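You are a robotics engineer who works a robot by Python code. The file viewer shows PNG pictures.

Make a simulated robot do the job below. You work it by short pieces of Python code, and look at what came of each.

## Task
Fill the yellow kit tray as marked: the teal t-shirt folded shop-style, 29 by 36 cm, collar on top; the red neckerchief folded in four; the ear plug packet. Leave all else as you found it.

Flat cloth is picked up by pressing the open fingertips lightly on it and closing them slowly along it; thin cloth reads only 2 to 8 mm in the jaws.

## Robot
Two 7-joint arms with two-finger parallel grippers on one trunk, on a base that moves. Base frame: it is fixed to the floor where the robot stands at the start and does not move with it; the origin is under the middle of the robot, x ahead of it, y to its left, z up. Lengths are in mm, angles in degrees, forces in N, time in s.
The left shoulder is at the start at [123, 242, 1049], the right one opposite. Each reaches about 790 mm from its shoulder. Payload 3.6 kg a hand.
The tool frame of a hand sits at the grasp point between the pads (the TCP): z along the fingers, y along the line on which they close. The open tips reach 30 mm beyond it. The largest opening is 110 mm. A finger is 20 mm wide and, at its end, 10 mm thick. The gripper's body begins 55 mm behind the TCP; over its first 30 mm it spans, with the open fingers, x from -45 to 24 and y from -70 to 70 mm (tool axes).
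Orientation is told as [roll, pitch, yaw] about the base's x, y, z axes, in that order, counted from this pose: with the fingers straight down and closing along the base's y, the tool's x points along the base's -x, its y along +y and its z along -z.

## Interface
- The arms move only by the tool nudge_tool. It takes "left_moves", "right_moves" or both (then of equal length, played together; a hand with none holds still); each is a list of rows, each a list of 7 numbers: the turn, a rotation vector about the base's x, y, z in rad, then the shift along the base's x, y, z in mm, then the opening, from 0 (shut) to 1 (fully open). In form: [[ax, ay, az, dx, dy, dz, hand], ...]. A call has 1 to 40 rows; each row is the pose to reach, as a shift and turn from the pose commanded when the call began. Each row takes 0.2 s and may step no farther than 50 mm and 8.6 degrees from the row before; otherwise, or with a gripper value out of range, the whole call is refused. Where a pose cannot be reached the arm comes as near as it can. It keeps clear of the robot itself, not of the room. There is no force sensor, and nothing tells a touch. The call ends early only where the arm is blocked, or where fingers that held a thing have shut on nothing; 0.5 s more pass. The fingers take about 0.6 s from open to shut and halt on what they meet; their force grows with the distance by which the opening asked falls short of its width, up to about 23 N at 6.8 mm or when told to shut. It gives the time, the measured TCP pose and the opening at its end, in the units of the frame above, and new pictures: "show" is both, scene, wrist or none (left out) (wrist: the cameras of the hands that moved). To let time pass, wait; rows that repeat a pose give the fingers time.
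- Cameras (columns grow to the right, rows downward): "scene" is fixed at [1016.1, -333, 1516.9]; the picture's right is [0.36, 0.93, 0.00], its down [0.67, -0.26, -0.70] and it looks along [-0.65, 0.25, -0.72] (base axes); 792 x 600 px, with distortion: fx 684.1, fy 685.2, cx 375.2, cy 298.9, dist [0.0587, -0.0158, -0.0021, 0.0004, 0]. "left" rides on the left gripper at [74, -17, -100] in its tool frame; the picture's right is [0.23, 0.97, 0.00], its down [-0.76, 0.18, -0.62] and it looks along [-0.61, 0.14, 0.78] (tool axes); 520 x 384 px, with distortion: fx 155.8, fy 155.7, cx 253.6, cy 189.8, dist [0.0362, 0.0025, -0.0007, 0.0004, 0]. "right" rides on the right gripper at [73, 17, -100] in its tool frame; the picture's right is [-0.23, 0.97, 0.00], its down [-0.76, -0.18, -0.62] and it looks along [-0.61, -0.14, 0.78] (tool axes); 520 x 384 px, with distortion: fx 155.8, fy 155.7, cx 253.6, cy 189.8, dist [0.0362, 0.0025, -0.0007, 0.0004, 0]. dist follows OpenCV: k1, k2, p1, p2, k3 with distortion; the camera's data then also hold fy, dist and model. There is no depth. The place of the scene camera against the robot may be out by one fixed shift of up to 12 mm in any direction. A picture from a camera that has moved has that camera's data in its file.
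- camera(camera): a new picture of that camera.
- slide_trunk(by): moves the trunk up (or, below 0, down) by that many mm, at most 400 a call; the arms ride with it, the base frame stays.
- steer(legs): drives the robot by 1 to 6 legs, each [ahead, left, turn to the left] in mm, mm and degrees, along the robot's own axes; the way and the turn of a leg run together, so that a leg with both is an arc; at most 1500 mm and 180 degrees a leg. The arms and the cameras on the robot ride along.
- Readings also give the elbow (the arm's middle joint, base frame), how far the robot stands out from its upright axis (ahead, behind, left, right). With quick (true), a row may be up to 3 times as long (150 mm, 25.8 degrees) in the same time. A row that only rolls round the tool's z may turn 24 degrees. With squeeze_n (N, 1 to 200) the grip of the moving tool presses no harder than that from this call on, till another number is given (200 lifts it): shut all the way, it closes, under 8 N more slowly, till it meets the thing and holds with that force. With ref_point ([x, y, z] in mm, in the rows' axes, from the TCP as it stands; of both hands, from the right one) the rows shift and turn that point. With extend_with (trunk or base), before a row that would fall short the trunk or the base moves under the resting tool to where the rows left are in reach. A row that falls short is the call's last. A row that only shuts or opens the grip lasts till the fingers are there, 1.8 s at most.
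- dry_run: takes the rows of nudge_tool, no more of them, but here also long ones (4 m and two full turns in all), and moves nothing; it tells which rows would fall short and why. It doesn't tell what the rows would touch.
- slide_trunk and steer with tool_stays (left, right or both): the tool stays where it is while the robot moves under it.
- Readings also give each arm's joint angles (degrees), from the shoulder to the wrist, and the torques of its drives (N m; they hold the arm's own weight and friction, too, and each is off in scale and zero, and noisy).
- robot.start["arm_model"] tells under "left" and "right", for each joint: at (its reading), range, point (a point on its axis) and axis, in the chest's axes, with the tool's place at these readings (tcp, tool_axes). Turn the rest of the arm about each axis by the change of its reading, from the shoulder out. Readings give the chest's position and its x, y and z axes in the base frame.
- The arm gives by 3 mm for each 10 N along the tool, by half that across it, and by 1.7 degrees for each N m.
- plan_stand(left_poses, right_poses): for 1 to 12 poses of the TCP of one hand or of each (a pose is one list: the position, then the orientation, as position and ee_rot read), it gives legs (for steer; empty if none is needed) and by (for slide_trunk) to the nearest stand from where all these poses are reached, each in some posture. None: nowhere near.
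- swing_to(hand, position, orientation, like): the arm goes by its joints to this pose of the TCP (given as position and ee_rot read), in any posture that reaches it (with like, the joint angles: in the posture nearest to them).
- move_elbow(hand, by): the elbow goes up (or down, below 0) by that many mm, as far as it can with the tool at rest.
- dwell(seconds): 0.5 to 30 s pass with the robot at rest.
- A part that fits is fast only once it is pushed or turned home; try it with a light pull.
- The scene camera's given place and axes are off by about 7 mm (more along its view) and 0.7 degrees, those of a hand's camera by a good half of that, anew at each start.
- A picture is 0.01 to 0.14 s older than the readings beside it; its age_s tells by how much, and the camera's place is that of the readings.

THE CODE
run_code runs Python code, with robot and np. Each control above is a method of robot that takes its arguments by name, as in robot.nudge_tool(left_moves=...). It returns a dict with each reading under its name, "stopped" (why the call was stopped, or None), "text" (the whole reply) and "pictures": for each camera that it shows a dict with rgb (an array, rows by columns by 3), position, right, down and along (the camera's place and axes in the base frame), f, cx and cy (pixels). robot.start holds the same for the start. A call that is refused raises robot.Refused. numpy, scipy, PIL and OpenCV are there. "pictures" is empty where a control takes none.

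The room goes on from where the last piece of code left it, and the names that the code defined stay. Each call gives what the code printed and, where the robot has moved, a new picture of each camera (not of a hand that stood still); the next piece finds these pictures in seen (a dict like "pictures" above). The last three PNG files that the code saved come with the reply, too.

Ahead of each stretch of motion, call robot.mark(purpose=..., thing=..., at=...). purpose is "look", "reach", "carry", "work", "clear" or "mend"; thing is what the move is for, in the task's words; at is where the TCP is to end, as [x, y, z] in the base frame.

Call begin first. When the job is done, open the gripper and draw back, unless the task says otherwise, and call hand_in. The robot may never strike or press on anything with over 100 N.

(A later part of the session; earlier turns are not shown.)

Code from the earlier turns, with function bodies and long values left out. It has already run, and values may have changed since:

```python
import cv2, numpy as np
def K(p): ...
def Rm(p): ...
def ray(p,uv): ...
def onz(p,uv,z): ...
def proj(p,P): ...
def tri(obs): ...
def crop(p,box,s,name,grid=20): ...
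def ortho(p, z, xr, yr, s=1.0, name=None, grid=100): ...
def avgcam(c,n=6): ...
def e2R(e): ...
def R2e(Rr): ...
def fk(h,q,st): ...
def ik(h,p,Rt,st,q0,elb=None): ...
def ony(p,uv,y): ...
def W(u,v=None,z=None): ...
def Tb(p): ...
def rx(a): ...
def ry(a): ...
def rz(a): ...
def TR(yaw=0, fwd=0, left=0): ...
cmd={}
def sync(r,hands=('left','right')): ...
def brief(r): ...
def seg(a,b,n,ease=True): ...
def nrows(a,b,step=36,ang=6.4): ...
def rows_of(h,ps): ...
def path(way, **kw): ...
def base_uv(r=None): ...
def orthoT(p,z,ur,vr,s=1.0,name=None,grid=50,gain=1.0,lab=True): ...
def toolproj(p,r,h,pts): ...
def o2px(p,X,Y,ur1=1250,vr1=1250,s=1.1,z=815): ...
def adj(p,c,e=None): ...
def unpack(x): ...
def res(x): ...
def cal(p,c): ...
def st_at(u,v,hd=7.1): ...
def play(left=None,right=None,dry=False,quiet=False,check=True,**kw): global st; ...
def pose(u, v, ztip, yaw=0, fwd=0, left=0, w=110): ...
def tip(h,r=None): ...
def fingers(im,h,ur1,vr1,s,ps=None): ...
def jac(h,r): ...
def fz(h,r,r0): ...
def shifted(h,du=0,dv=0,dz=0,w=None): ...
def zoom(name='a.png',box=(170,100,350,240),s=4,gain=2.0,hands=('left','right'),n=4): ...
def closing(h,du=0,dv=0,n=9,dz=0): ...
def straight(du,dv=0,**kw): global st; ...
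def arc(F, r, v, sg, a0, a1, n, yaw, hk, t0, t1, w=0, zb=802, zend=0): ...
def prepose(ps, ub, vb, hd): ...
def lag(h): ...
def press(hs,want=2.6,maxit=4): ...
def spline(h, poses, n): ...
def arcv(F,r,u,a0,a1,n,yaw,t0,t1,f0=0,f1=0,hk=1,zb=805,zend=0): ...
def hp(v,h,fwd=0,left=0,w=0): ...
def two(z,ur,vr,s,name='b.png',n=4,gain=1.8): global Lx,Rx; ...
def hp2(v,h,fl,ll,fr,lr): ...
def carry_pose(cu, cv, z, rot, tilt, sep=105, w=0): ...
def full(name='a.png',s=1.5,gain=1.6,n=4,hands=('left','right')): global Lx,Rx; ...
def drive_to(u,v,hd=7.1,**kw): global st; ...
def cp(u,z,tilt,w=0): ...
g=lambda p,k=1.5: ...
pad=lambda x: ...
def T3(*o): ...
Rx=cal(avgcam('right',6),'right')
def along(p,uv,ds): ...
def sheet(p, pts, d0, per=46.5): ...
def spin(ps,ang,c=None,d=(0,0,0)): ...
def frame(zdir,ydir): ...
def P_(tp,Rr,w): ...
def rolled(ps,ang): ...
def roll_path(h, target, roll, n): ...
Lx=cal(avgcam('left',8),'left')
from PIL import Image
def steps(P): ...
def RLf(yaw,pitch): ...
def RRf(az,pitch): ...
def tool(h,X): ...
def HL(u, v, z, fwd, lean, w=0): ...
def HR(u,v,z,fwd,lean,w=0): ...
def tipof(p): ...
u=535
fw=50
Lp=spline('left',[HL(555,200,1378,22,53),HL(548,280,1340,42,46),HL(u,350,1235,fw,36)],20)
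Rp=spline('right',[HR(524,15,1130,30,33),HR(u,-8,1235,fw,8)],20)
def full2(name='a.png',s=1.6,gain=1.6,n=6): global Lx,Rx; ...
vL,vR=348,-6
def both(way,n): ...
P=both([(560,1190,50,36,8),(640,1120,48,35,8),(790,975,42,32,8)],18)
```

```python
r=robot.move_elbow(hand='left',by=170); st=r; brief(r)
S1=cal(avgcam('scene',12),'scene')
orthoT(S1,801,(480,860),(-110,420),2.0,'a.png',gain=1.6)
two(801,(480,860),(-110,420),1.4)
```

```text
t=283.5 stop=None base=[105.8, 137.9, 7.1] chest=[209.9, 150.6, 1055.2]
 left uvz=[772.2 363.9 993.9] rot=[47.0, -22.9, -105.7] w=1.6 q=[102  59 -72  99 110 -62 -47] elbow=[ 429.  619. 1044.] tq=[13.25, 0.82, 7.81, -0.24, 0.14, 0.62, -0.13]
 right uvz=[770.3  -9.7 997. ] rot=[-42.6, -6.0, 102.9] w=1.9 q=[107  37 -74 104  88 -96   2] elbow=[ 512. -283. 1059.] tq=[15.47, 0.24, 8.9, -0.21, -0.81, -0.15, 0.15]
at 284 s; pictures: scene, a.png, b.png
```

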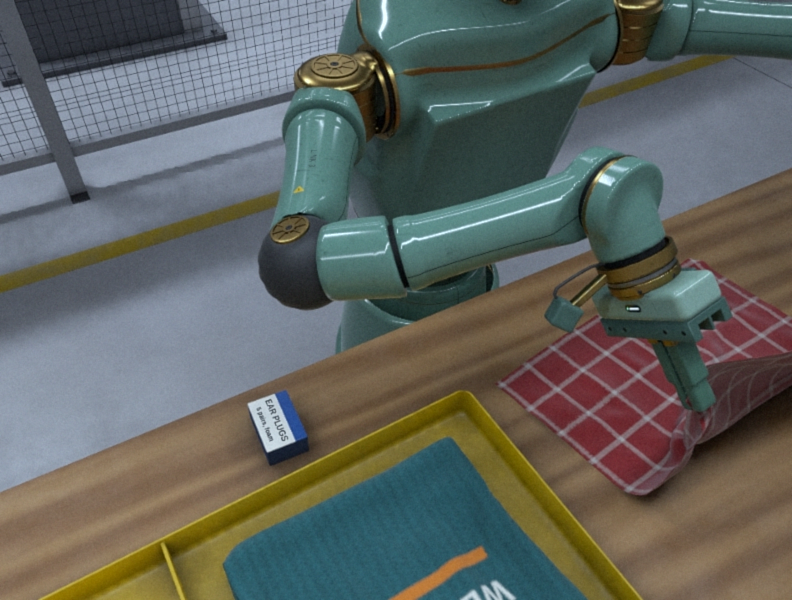

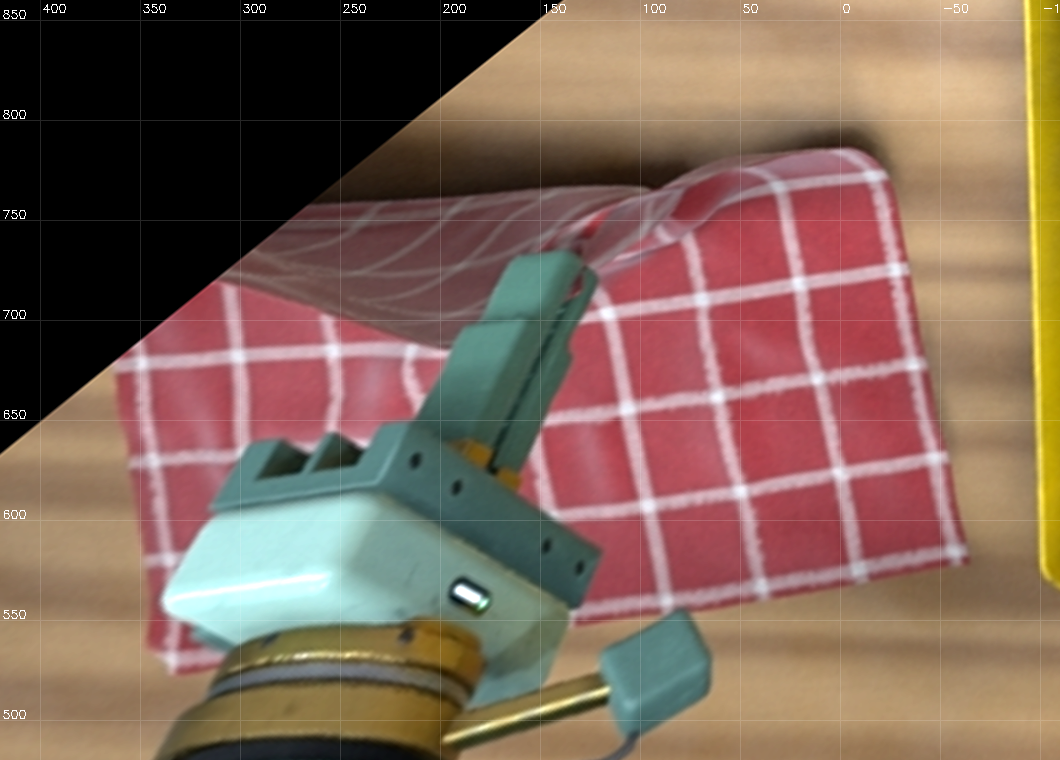

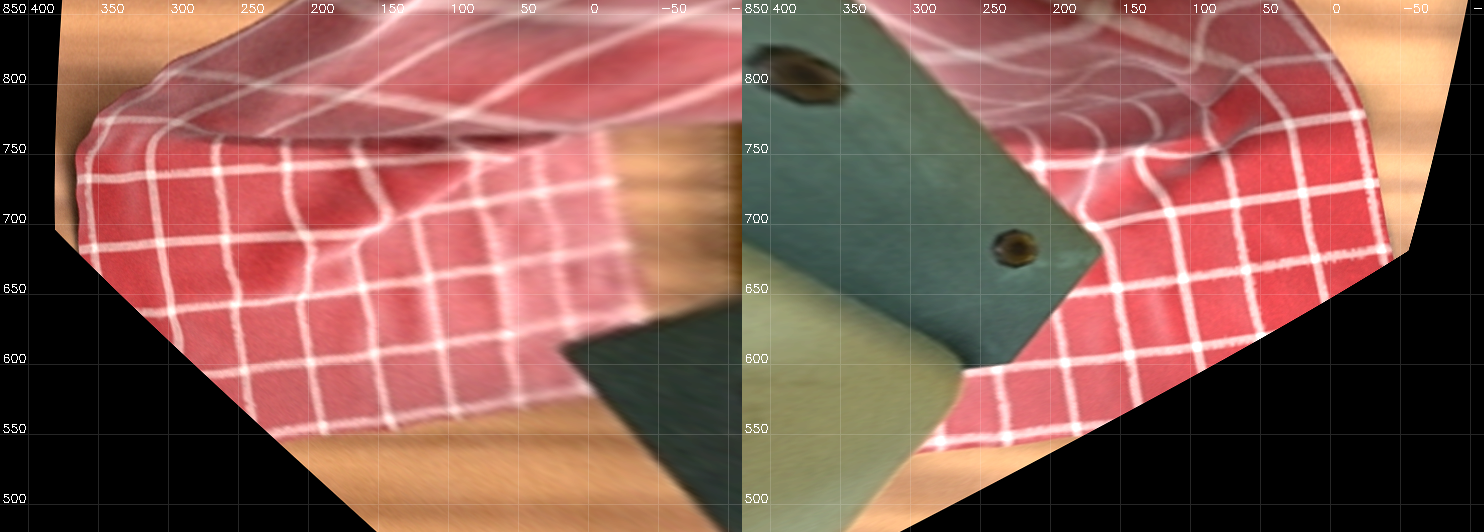

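```python
def edge(cu,cv,z,rot,sep,fwd,lL,lR,w=0):
    e=np.array([-np.sin(np.radians(rot)),np.cos(np.radians(rot))]); c=np.array([cu,cv]); out={}
    for h,sg,F,ln in (('left',1,HL,lL),('right',-1,HR,lR)):
        t=c+sg*e*sep/2; out[h]=spin(F(t[0],t[1],z,fwd,ln,w),rot)
    return out
def edges(way,n):
    E_=[edge(*w) for w in way]; return {h:spline(h,[e[h] for e in E_],n) for h in('left','right')}
P=edges([(796,177,975,8,362,40,32,0)],5)
robot.mark(purpose='work',thing='red neckerchief',at=[float(x) for x in P['left'][-1][0]])
play(**P)
S1=cal(avgcam('scene',12),'scene')
orthoT(S1,801,(480,860),(-110,420),2.0,'a.png',gain=1.6)
two(801,(480,860),(-110,420),1.4)
```

```text
t=285.2 stop=None base=[105.8, 137.9, 7.1] chest=[209.8, 150.5, 1055.2]
 left uvz=[751.6 369.8 993.9] rot=[44.8, -23.6, -96.7] w=1.6 q=[104  63 -74 107 102 -64 -30] elbow=[ 414.  630. 1050.] tq=[11.94, 0.94, 7.55, -0.82, -0.04, 0.66, -0.07]
 right uvz=[802.5  -4.4 998.3] rot=[-40.1, -0.1, 105.1] w=1.9 q=[108  31 -75  93  90 -97  -8] elbow=[ 527. -254. 1066.] tq=[16.55, 0.31, 8.82, 0.36, -0.9, -0.05, 0.18]
at 285 s; pictures: scene, right, left, a.png, b.png
```

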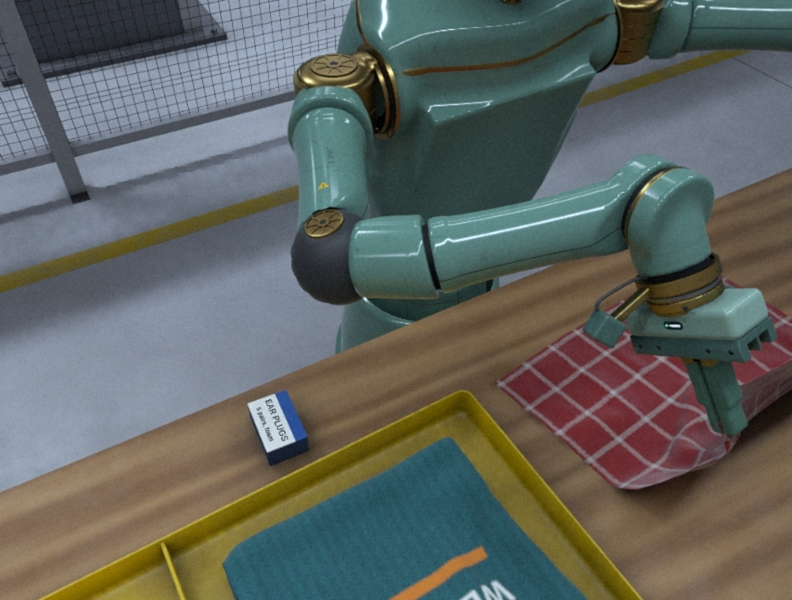

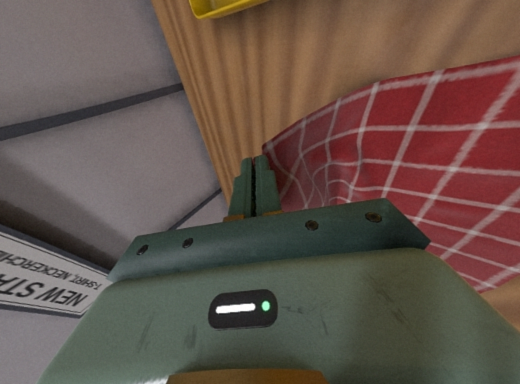

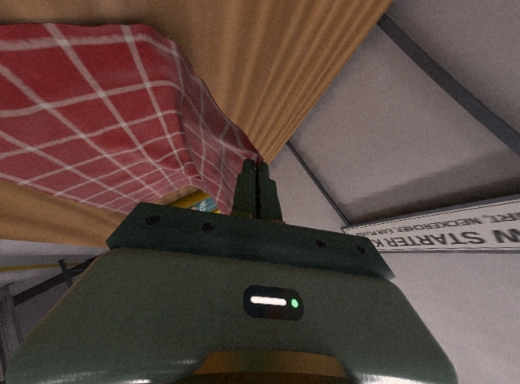

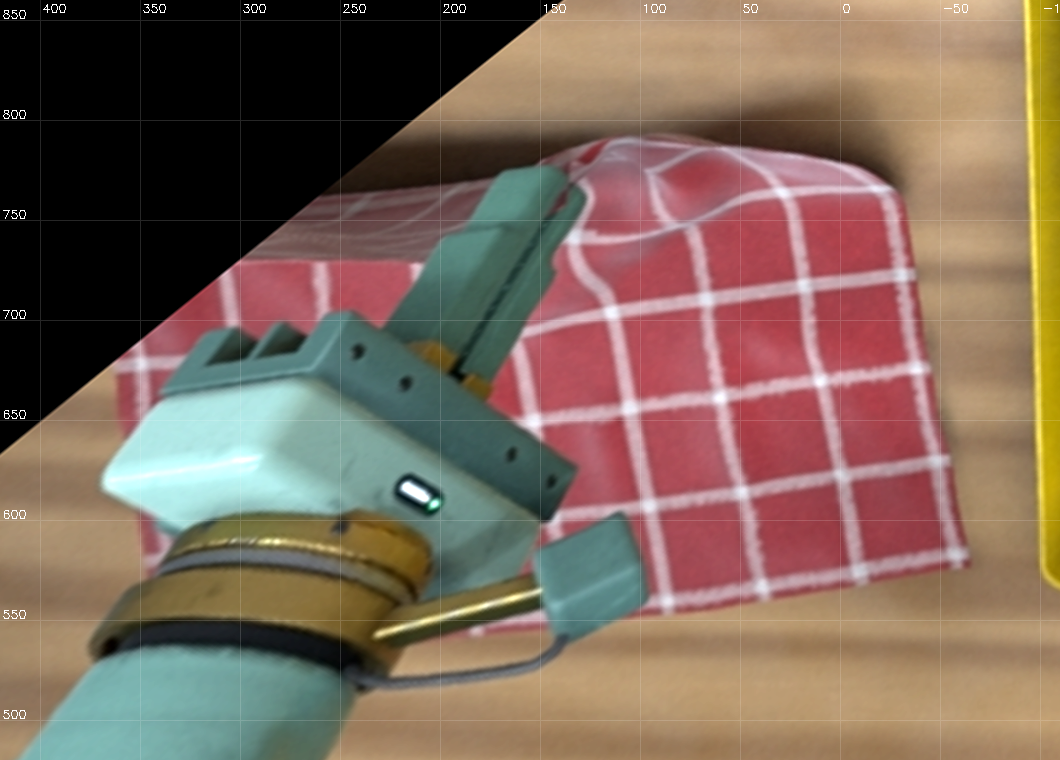

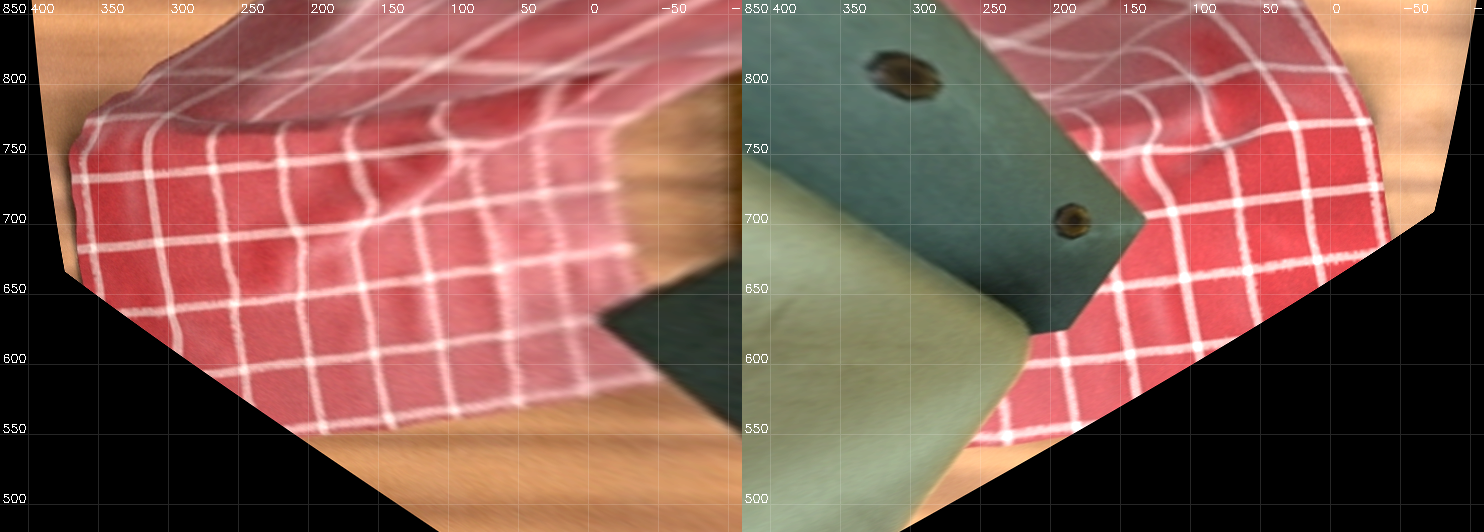

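```python
P=edges([(752,170,984,8,362,38,31,0),(660,157,908,8,362,34,30,0),(578,145,838,7.8,362,28,28,0)],16)
play(**P,dry=True)
robot.mark(purpose='work',thing='red neckerchief',at=[float(x) for x in edge(556,141,816,7.8,362,28,28,0)['left'][0]])
play(**P)
full2()
two(802,(480,800),(-110,420),1.5)
```

```text
left hand would fall short: row 13, 14, 15, 16 (row 13: joint 4 at its end (1 is at the shoulder); short by 14.0 mm and 1.0 degrees; the last pose is in reach with the trunk moved by 50.0 mm; with extend_with the robot looks for a place from which the rows are in reach)
Traceback (most recent call last):
  File "code121", line 5, in <module>
    play(**P)
    ~~~~^^^^^
  File "code14", line 11, in play
    if 'every row is in reach' not in t: raise RuntimeError(t)
                                         ^^^^^^^^^^^^^^^^^^^^^
RuntimeError: left hand would fall short: row 13, 14, 15, 16 (row 13: joint 4 at its end (1 is at the shoulder); short by 14.0 mm and 1.0 degrees; the last pose is in reach with the trunk moved by 50.0 mm; with extend_with the robot looks for a place from which the rows are in reach)
at 285 s; pictures: scene
```

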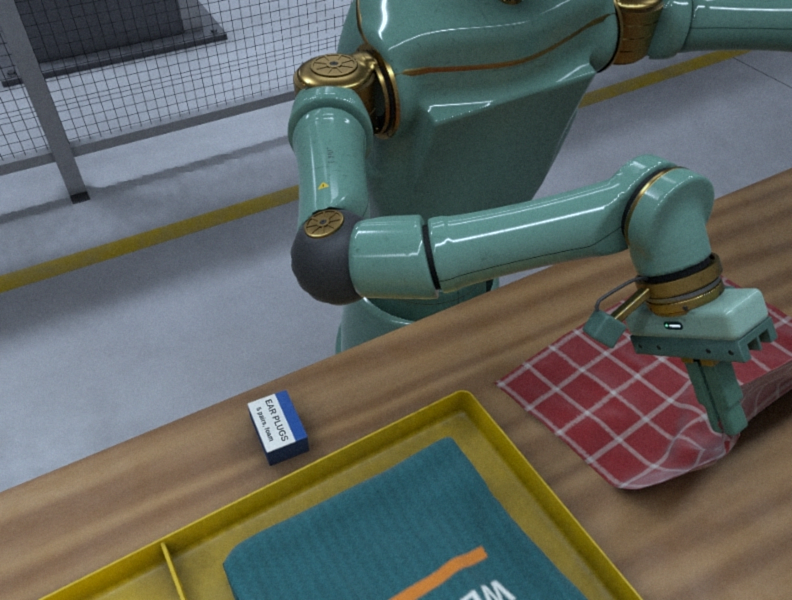

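```python
for f,l in ((20,28),(14,28),(8,25),(14,35)):
    P=edges([(752,170,984,8,362,36,31,0),(660,157,908,8,362,(36+f)/2,30,0),(556,141,816,7.8,362,f,l,0)],16)
    print(f,l,end=' '); play(**P,dry=True)
for ub in (60,20):
    s_=st_at(ub,124)
    for h in('left','right'):
        q=np.array(st[h+'_joint angles'],float)
        for e_ in (cmd[h],edge(556,141,816,7.8,362,32,28,0)[h]):
            q,e,el=ik(h,e_[0],e_[1],s_,q); print(ub,h,q.round(),round(e,1),Tb(el).round())
```

```text
20 28 left hand would fall short: row 13, 14, 15, 16 (row 13: joint 4 at its end (1 is at the shoulder); short by 8.0 mm and 0.0 degrees; the last pose is in reach with the trunk moved by 50.0 mm; with extend_with the robot looks for a place from which the rows are in reach)
14 28 left hand would fall short: row 15, 16 (row 15: joint 4 at its end (1 is at the shoulder); short by 6.0 mm and 0.0 degrees; the last pose is in reach with the trunk moved by 50.0 mm; with extend_with the robot looks for a place from which the rows are in reach)
8 25 every row is in reach
14 35 every row is in reach
60 left [104.  53. -73.  90. 105. -64. -40.] 0.0 [ 394.  597. 1048.]
60 left [ 82.  76. -81. 143.  65. -59.   3.] 0.0 [ 278.  662. 1011.]
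60 right [108.  23. -74.  73.  87. -90. -22.] 0.0 [ 481. -215. 1065.]
60 right [  94.   50.  -86.  133.   80. -100.   18.] 0.0 [ 402. -337. 1001.]
20 left [104.  46. -72.  77. 108. -65. -47.] 0.0 [ 380.  571. 1047.]
20 left [ 81.  71. -78. 135.  70. -59.  -3.] 0.0 [ 260.  652. 1001.]
20 right [109.  16. -73.  57.  86. -85. -33.] 0.0 [ 450. -179. 1070.]
20 right [ 94.  47. -85. 124.  79. -96.  10.] 0.0 [ 371. -328. 1002.]
at 285 s; pictures: scene
```

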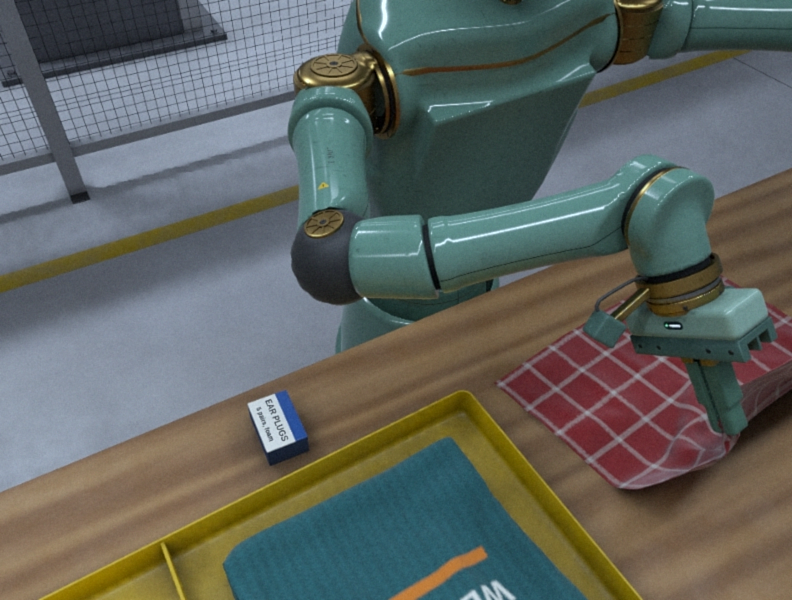

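```python
r=straight(-62,-8)
print(tip('left'),tip('right'))
P=edges([(715,164.5,966,8,362,37,31,0),(650,155.5,905,8,362,31,30,0),(578,145,838,7.8,362,24,28,0)],14)
PP=edges([(715,164.5,966,8,362,37,31,0),(650,155.5,905,8,362,31,30,0),(578,145,838,7.8,362,24,28,0),(550,141,814,7.8,362,22,28,0)],16)
play(**PP,dry=True)
play(**P)
full2()
two(802,(480,800),(-110,420),1.5)
```

```text
t=286.6 stop=None base=[47.7, 121.5, 7.2] chest=[149.0, 134.9, 1055.3]
 left uvz=[689.3 362.9 995. ] rot=[44.9, -23.6, -96.7] w=1.6 q=[104  63 -74 107 102 -64 -31] elbow=[ 351.  621. 1051.] tq=[12.02, 0.97, 7.33, -0.2, -0.23, 0.63, -0.03]
 right uvz=[740.2 -11.8 999.2] rot=[-40.2, -0.2, 105.2] w=1.9 q=[108  31 -75  93  90 -97  -8] elbow=[ 465. -261. 1066.] tq=[15.74, 0.01, 8.3, 0.16, -0.9, -0.1, 0.17]
base uv (array([ 62.4, 114.7]), 7.2)
[707.9 349.6 975.5] [759.4  -9.  976.3]
every row is in reach
t=290.7 stop=None base=[47.7, 121.6, 7.2] chest=[149.4, 135.2, 1055.3]
 left uvz=[540.5 336.5 862.5] rot=[26.8, -25.3, -87.4] w=1.6 q=[ 92  75 -81 135  89 -63  -7] elbow=[ 292.  650. 1026.] tq=[8.92, 2.31, 5.91, -0.03, -0.04, 0.37, -0.1]
 right uvz=[590.2 -35.6 865.2] rot=[-24.2, 0.1, 104.8] w=1.9 q=[ 100   44  -85  123   96 -103   13] elbow=[ 428. -322. 1025.] tq=[13.27, 0.48, 8.14, 0.02, -0.55, -0.29, 0.11]
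at 291 s; pictures: scene, right, left, a.png, b.png
```

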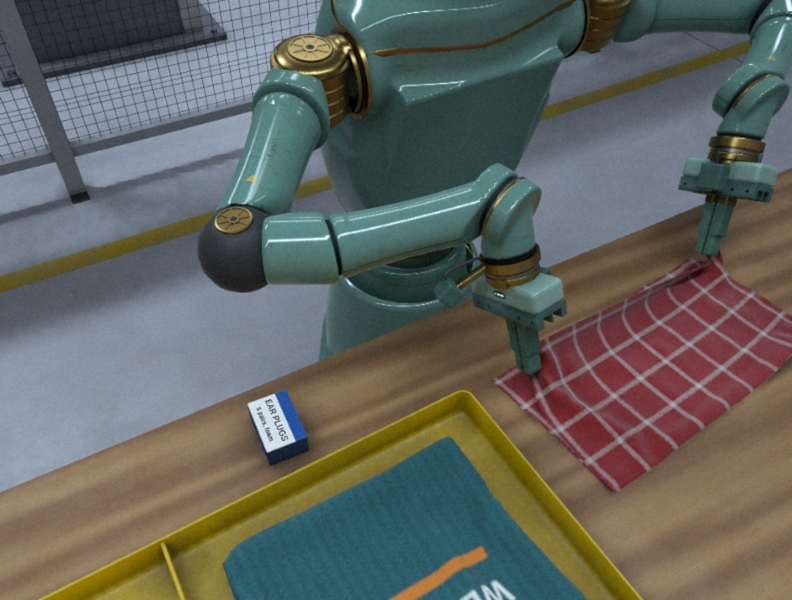

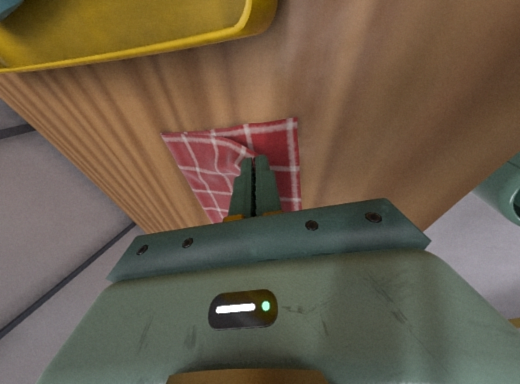

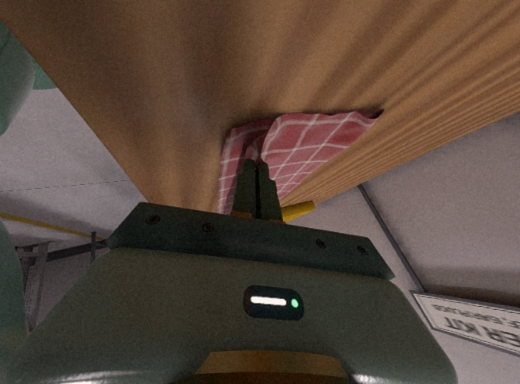

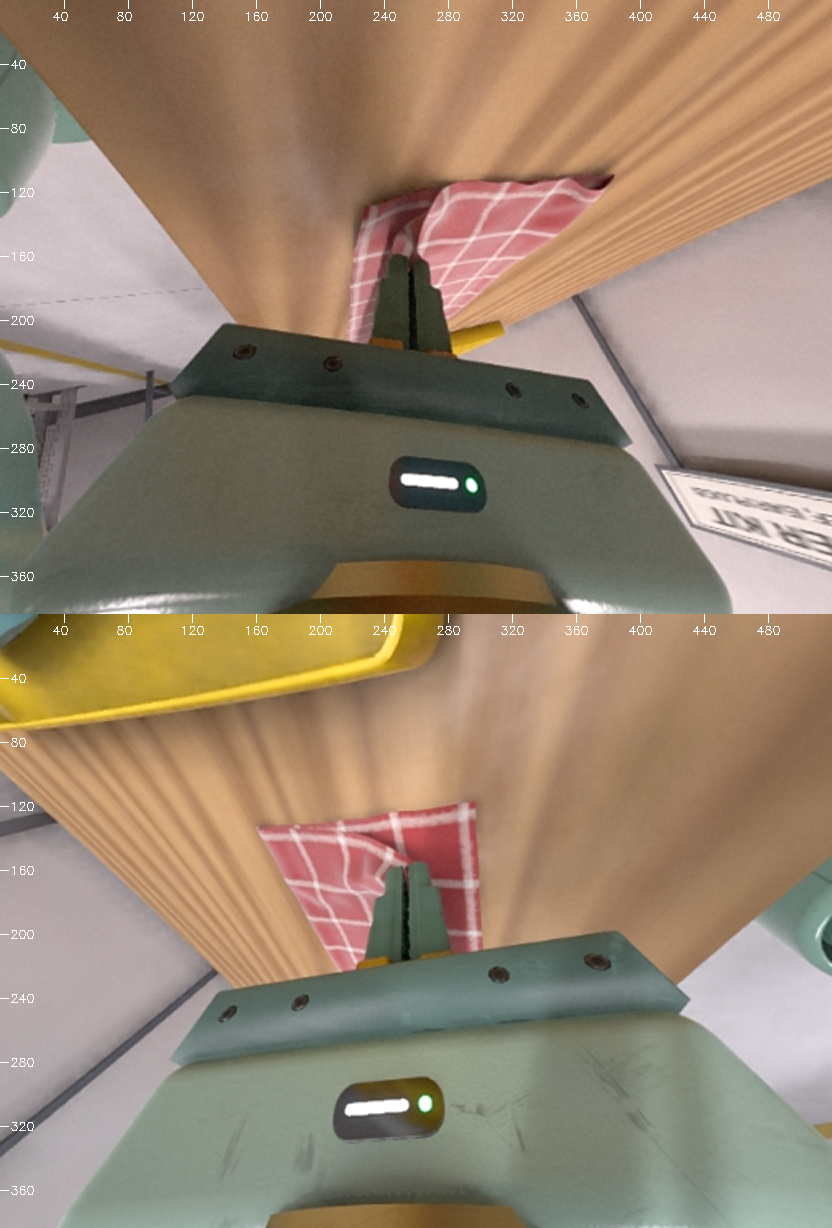

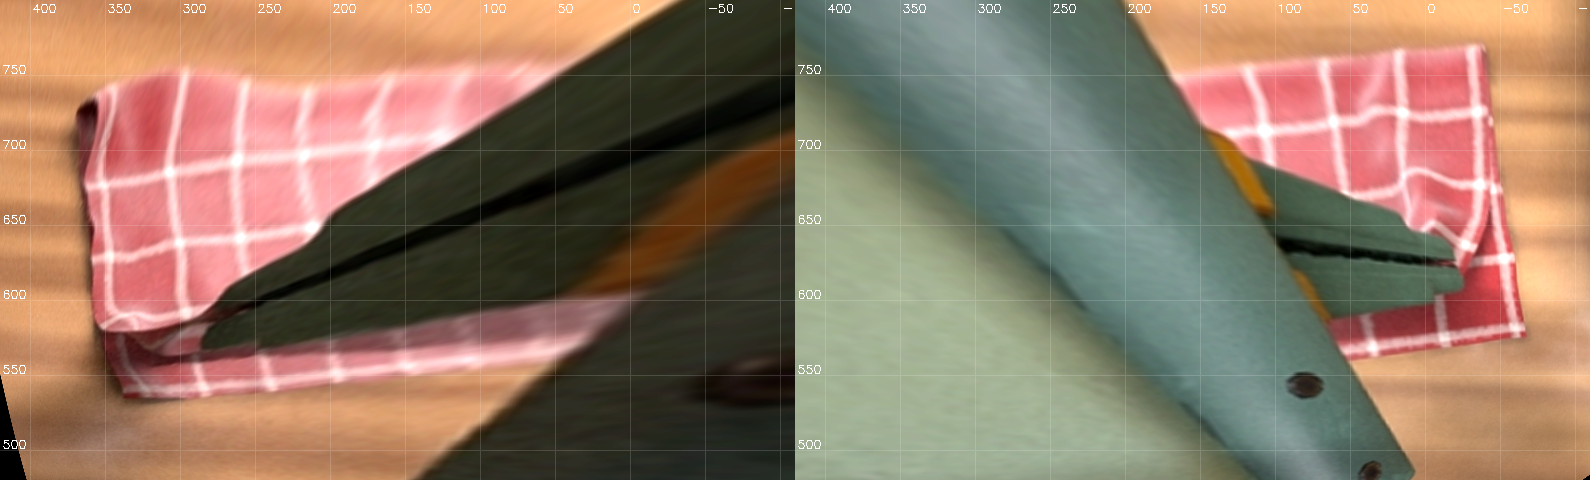

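```python
S1=cal(avgcam('scene',12),'scene')
crop(g(S1,1.6),(480,220,792,500),3.6,'a.png',20)
Lx=cal(avgcam('left',12),'left'); Rx=cal(avgcam('right',12),'right')
a=crop(g(Lx,2.0),(210,100,310,200),6,'b.png',10); b=crop(g(Rx,1.6),(200,105,310,205),6,'b.png',10)
Image.fromarray(np.hstack([a,b])).save('b.png')
orthoT(S1,802,(480,860),(-110,420),2.0,'c.png',gain=1.6)
```

```text
at 291 s; pictures: a.png, b.png, c.png
```

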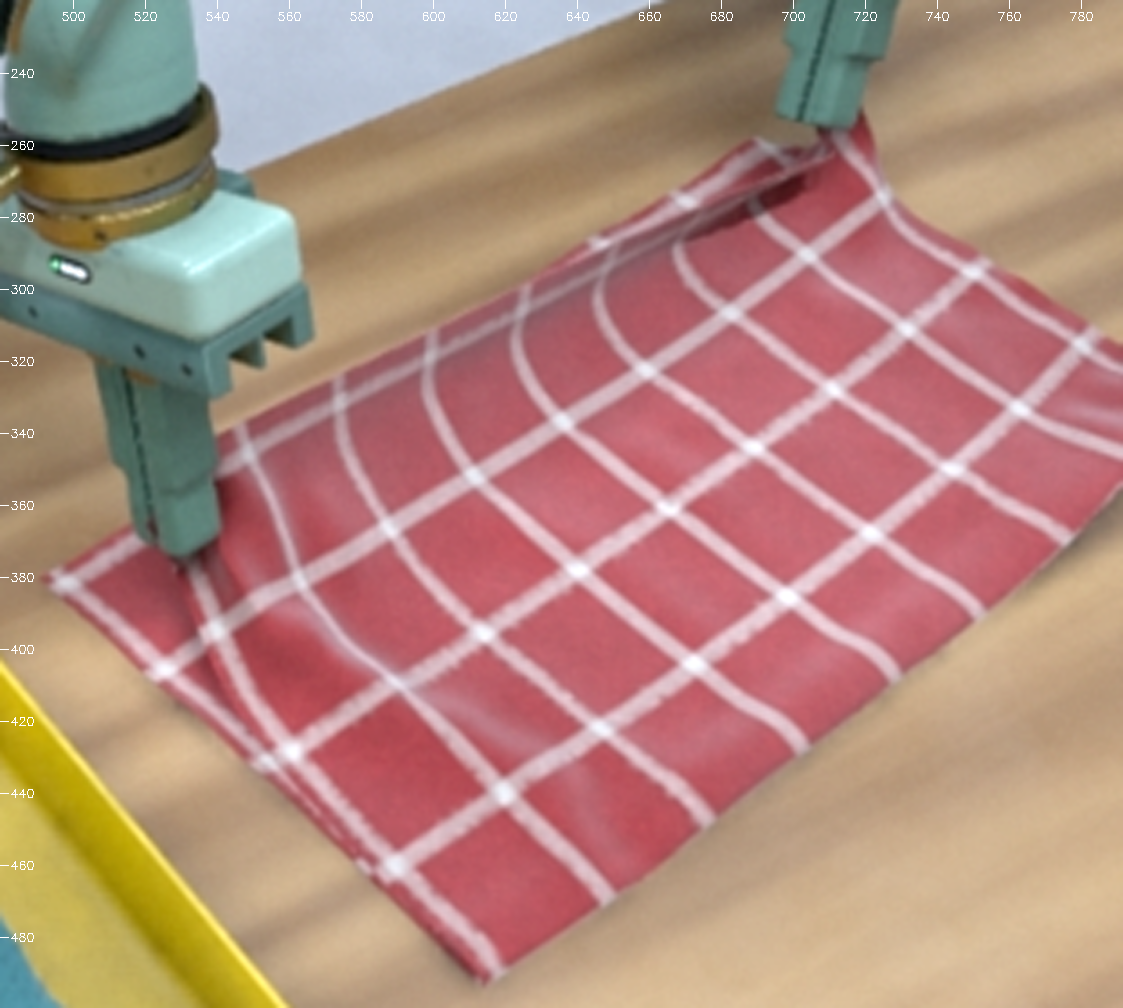

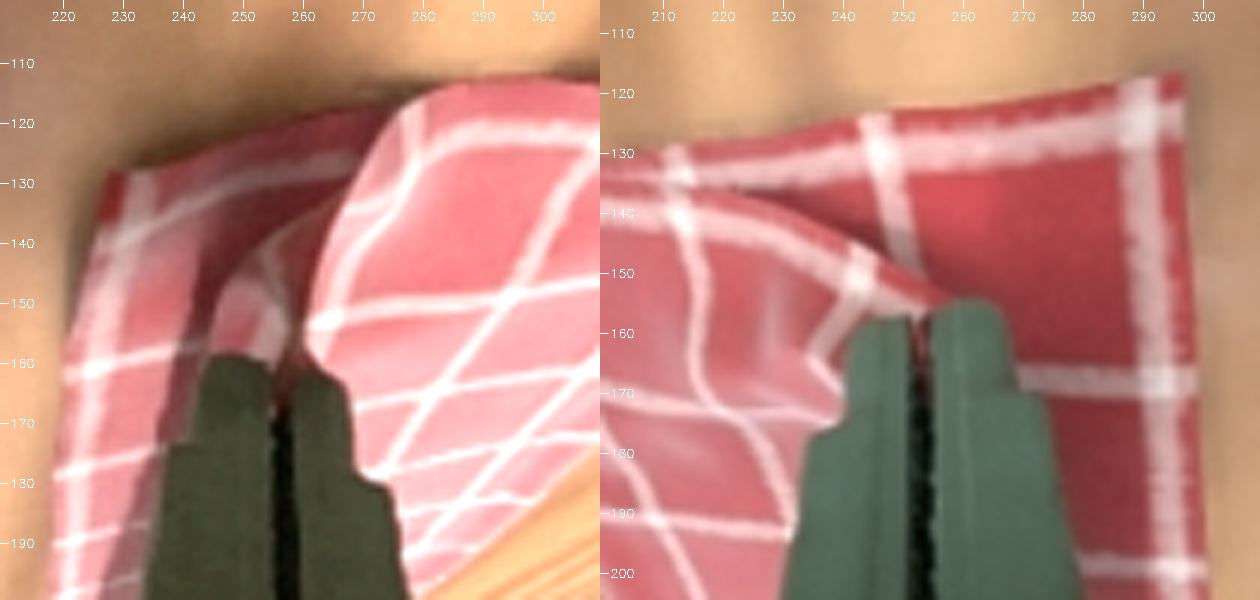

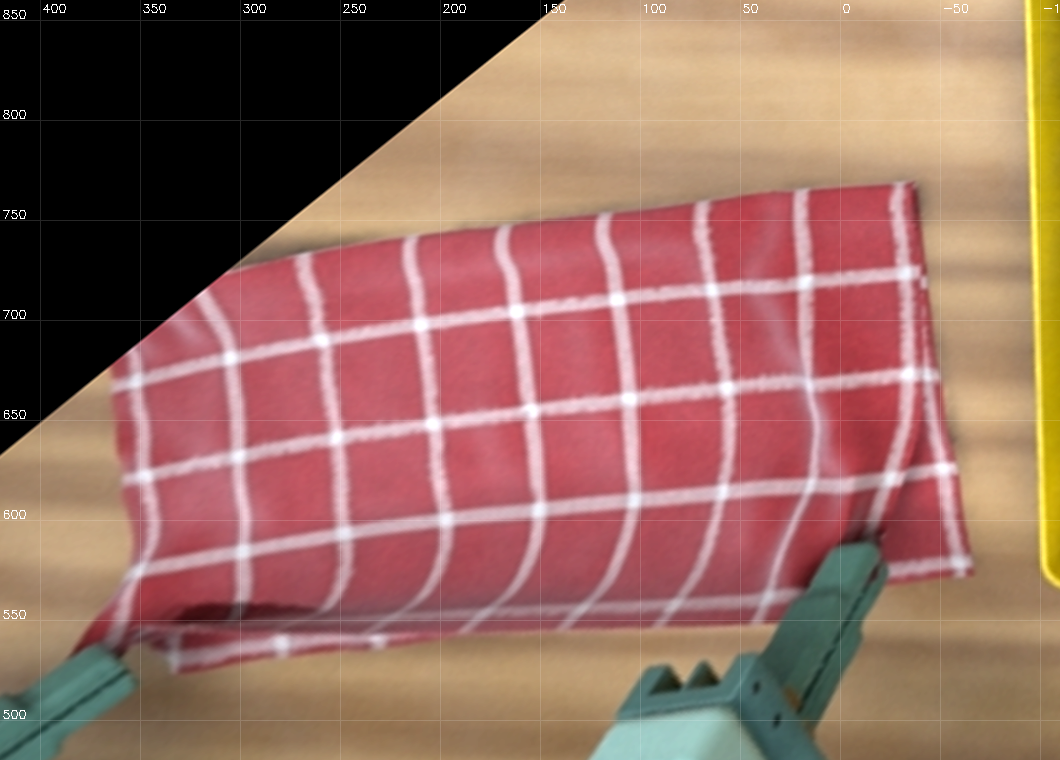

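```python
P=edges([(557,139,815,7.8,369,24,28,-11)],5)
play(**P)
S2=cal(avgcam('scene',8),'scene')
crop(g(S2,1.6),(480,220,792,500),3.2,'a.png',20)
Lx=cal(avgcam('left',8),'left'); Rx=cal(avgcam('right',8),'right')
a=crop(g(Lx,2.0),(210,100,310,200),6,'b.png',10); b=crop(g(Rx,1.6),(200,105,310,205),6,'b.png',10)
Image.fromarray(np.hstack([a,b])).save('b.png')
```

```text
t=292.5 stop=None base=[47.7, 121.6, 7.2] chest=[149.5, 135.5, 1055.2]
 left uvz=[520.3 334.4 838.9] rot=[26.8, -25.3, -87.4] w=1.6 q=[ 88  76 -83 138  81 -60  -5] elbow=[ 281.  653. 1020.] tq=[8.18, 2.25, 5.61, 0.64, -0.03, 0.42, -0.07]
 right uvz=[570.2 -39.1 841.9] rot=[-24.3, 9.9, 100.4] w=1.9 q=[ 104   39  -94  125   97 -114   29] elbow=[ 445. -299. 1033.] tq=[13.69, -0.36, 7.88, 0.23, -0.59, -0.51, 0.13]
at 293 s; pictures: scene, right, left, a.png, b.png
```

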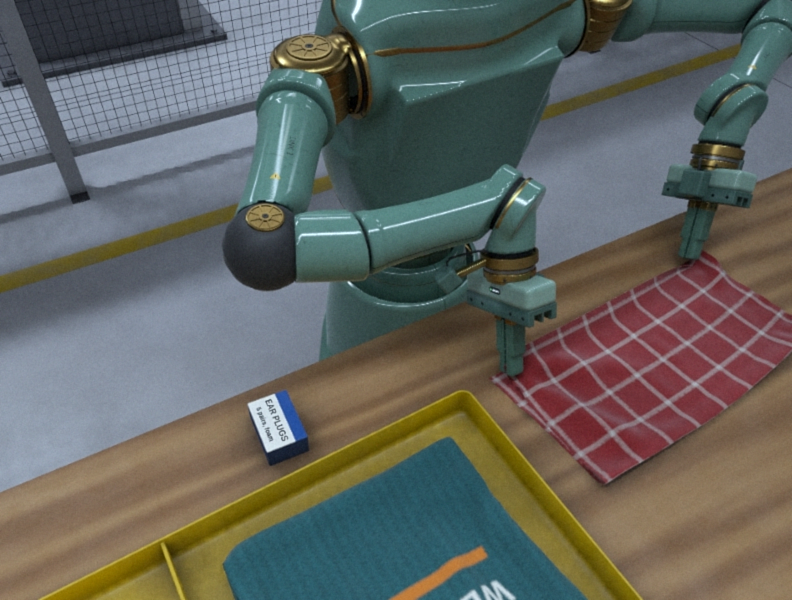

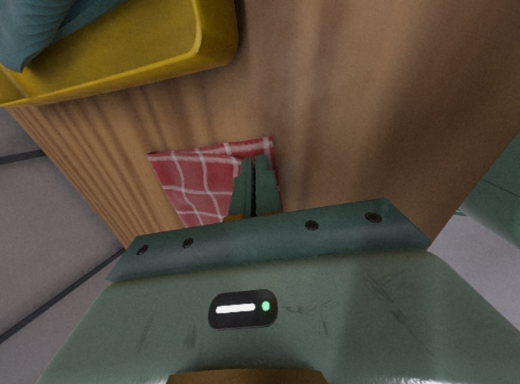

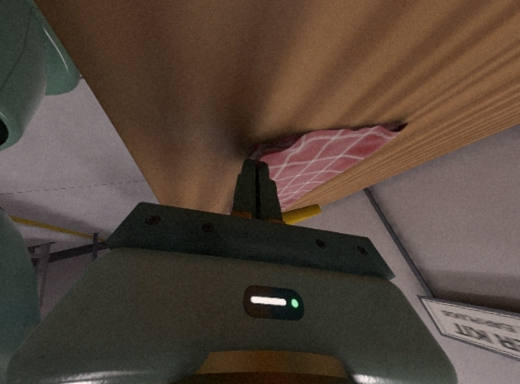

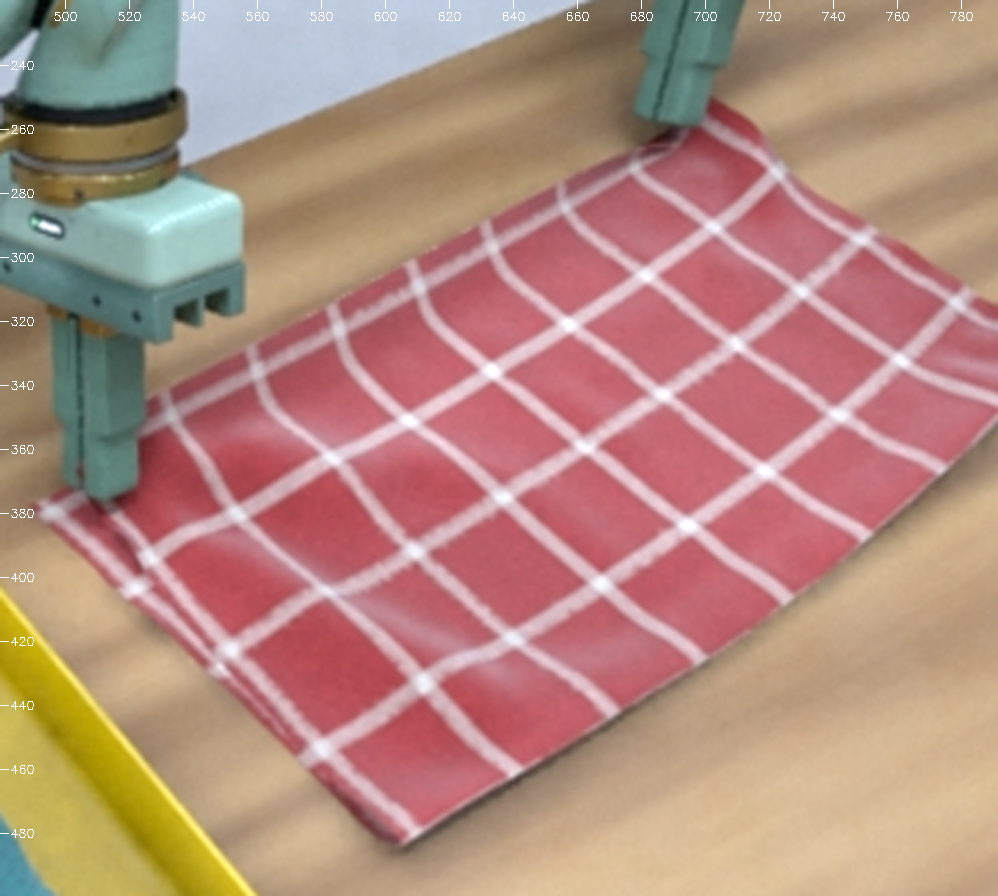

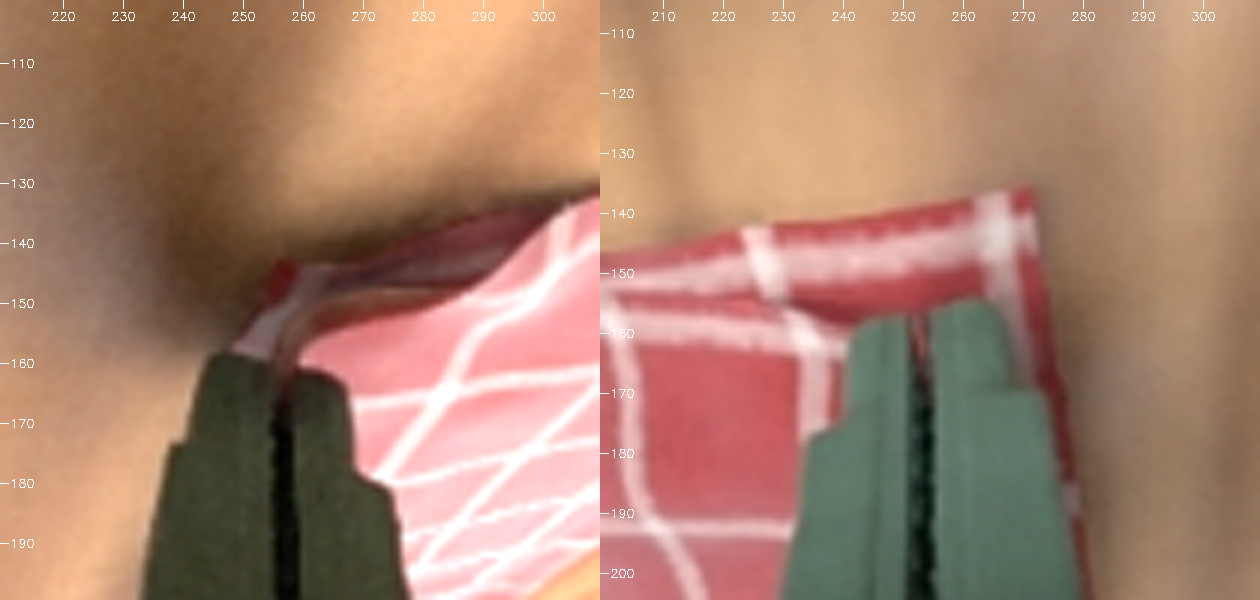

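```python
A1=edge(555,136,814,7.8,371,24,28,-11,0)
A2=edge(549,135,818,7.8,371,24,28,-11,15)
A3=edge(522,131.5,819,7.8,373,18,26,-9,15)
A4=edge(535,135,880,7.8,360,10,15,0,30)
robot.mark(purpose='clear',thing='red neckerchief',at=[float(x) for x in A4['left'][0]])
P={h:[A1[h],A2[h],A2[h]]+seg(A2[h],A3[h],3)+seg(A3[h],A4[h],4) for h in('left','right')}
play(**P)
S2=cal(avgcam('scene',10),'scene')
orthoT(S2,802,(480,820),(-110,420),2.0,'a.png',gain=1.6)
two(802,(480,800),(-110,420),1.5)
```

```text
t=295.5 stop=None base=[47.7, 121.6, 7.2] chest=[149.6, 135.2, 1054.8]
 left uvz=[504.9 319.7 908.4] rot=[10.4, -14.6, -77.8] w=30.5 q=[110  64 -84 135 118 -94  16] elbow=[ 346.  625. 1060.] tq=[9.39, 0.23, 5.94, -1.17, -0.16, 0.33, -0.07]
 right uvz=[554.7 -43.8 909.6] rot=[-9.9, 0.0, 105.0] w=29.7 q=[ 111   44  -86  120  123 -111   15] elbow=[ 429. -321. 1070.] tq=[13.58, 0.12, 8.31, -0.38, -0.46, -0.28, 0.13]
at 295 s; pictures: scene, right, left, a.png, b.png
```

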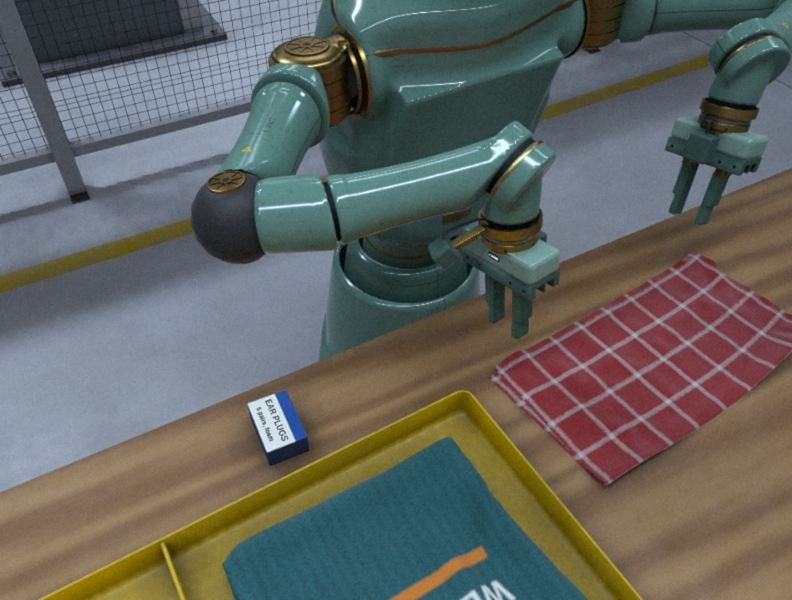

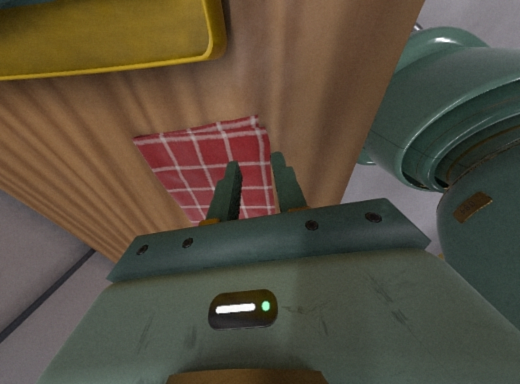

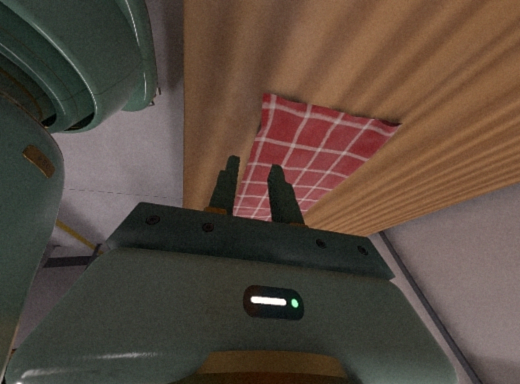

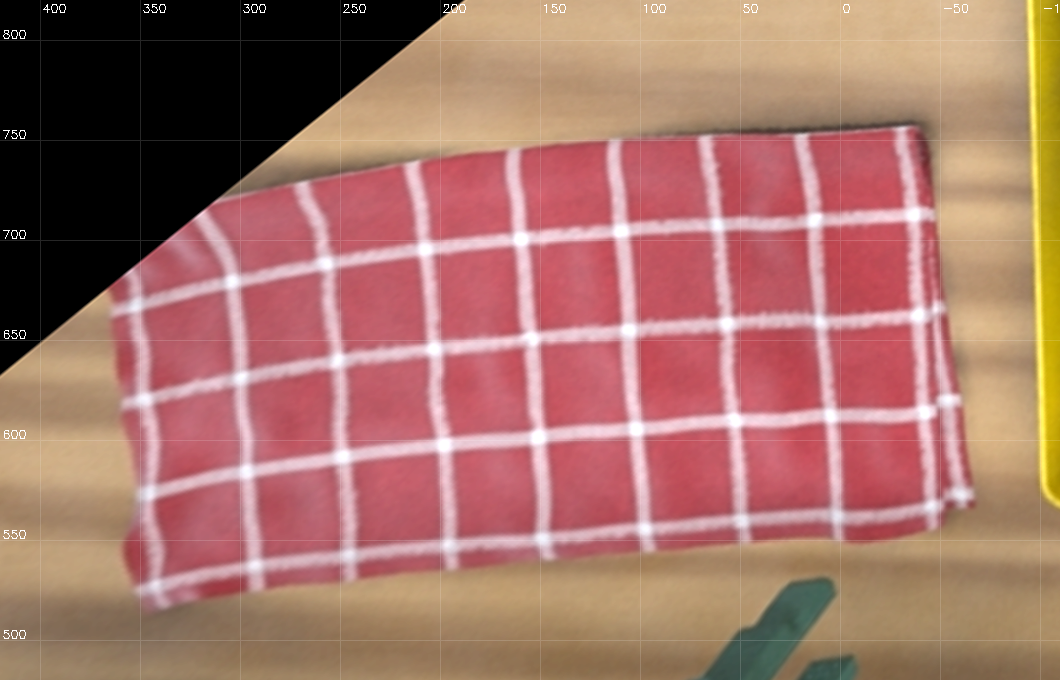

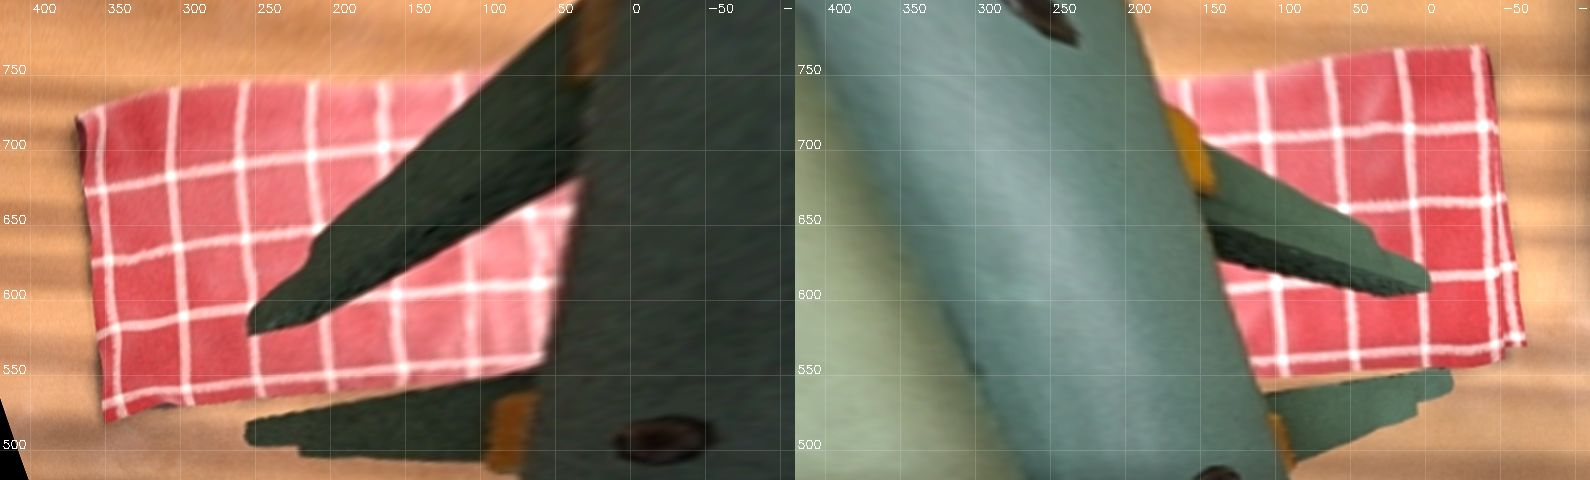

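```python
MC=np.array([643.5,154.3]); ROT=5.5; SEP=70
H=carry_pose(MC[0],MC[1],850,ROT,0,SEP,42)
print(tipof(H['left']),tipof(H['right']),Tb(H['left'][1][:,0]),Tb(H['right'][1][:,0]))
Lp=spline('left',[pose(650,265,885,-135,3,-5,38),H['left']],16)
Rp=spline('right',[pose(560,50,880,50,3,0,38),H['right']],16)
print(steps([cmd['left']]+Lp),steps([cmd['right']]+Rp))
D0=carry_pose(MC[0],MC[1],800,ROT,0,SEP,42); U0=carry_pose(MC[0],MC[1],1075,ROT,0,SEP,0)
play(left=Lp+[D0['left']],right=Rp+[D0['right']],dry=True)
play(left=Lp+[D0['left'],U0['left']],right=Rp+[D0['right'],U0['right']],dry=True)
for h,Pp in(('left',Lp+[D0['left']]),('right',Rp+[D0['right']])):
    q=np.array(st[h+'_joint angles'],float)
    for p in Pp: q,e,el=ik(h,p[0],p[1],st,q)
    print(h,q.round(),round(e,1),Tb(el).round(),Tb(fk(h,q,st)[2]).round()[4:])
```

```text
[713.2 161.  850. ] [573.8 147.6 850. ] [1.  0.1 0. ] [-1.  -0.1  0. ]
(np.float64(20.4376702024138), np.float64(6.925821233659671)) (np.float64(14.880593871587616), np.float64(6.945330252645632))
every row is in reach
left hand would fall short: row 18 (row 18: the arm would meet the other arm; short by 36.0 mm and 0.0 degrees; no clear posture reaches the last pose from here; it does with the base 100.0 mm ahead and 0.0 to the left; it does with the tool turned by [7.0, -29.0, 0.0] degrees about the base axes; with extend_with the robot looks for a place from which the rows are in reach)
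right hand would fall short: row 18 (row 18: the arm would meet the other arm; short by 36.0 mm and 0.0 degrees; another posture of the arm reaches the last pose; with extend_with the robot looks for a place from which the rows are in reach)
left [  98.    4.  -78.   52.  114. -115.  -90.] 0.0 [ 494.  350. 1009.] [[ 578.  303. 1007.]
 [ 713.  161. 1020.]
 [ 713.  161.  965.]]
right [ 116.    4. -107.   86.  127.  -89.  100.] 0.0 [ 494. -121. 1092.] [[ 539.  -38. 1073.]
 [ 574.  148. 1020.]
 [ 574.  148.  965.]]
at 295 s; pictures: scene
```

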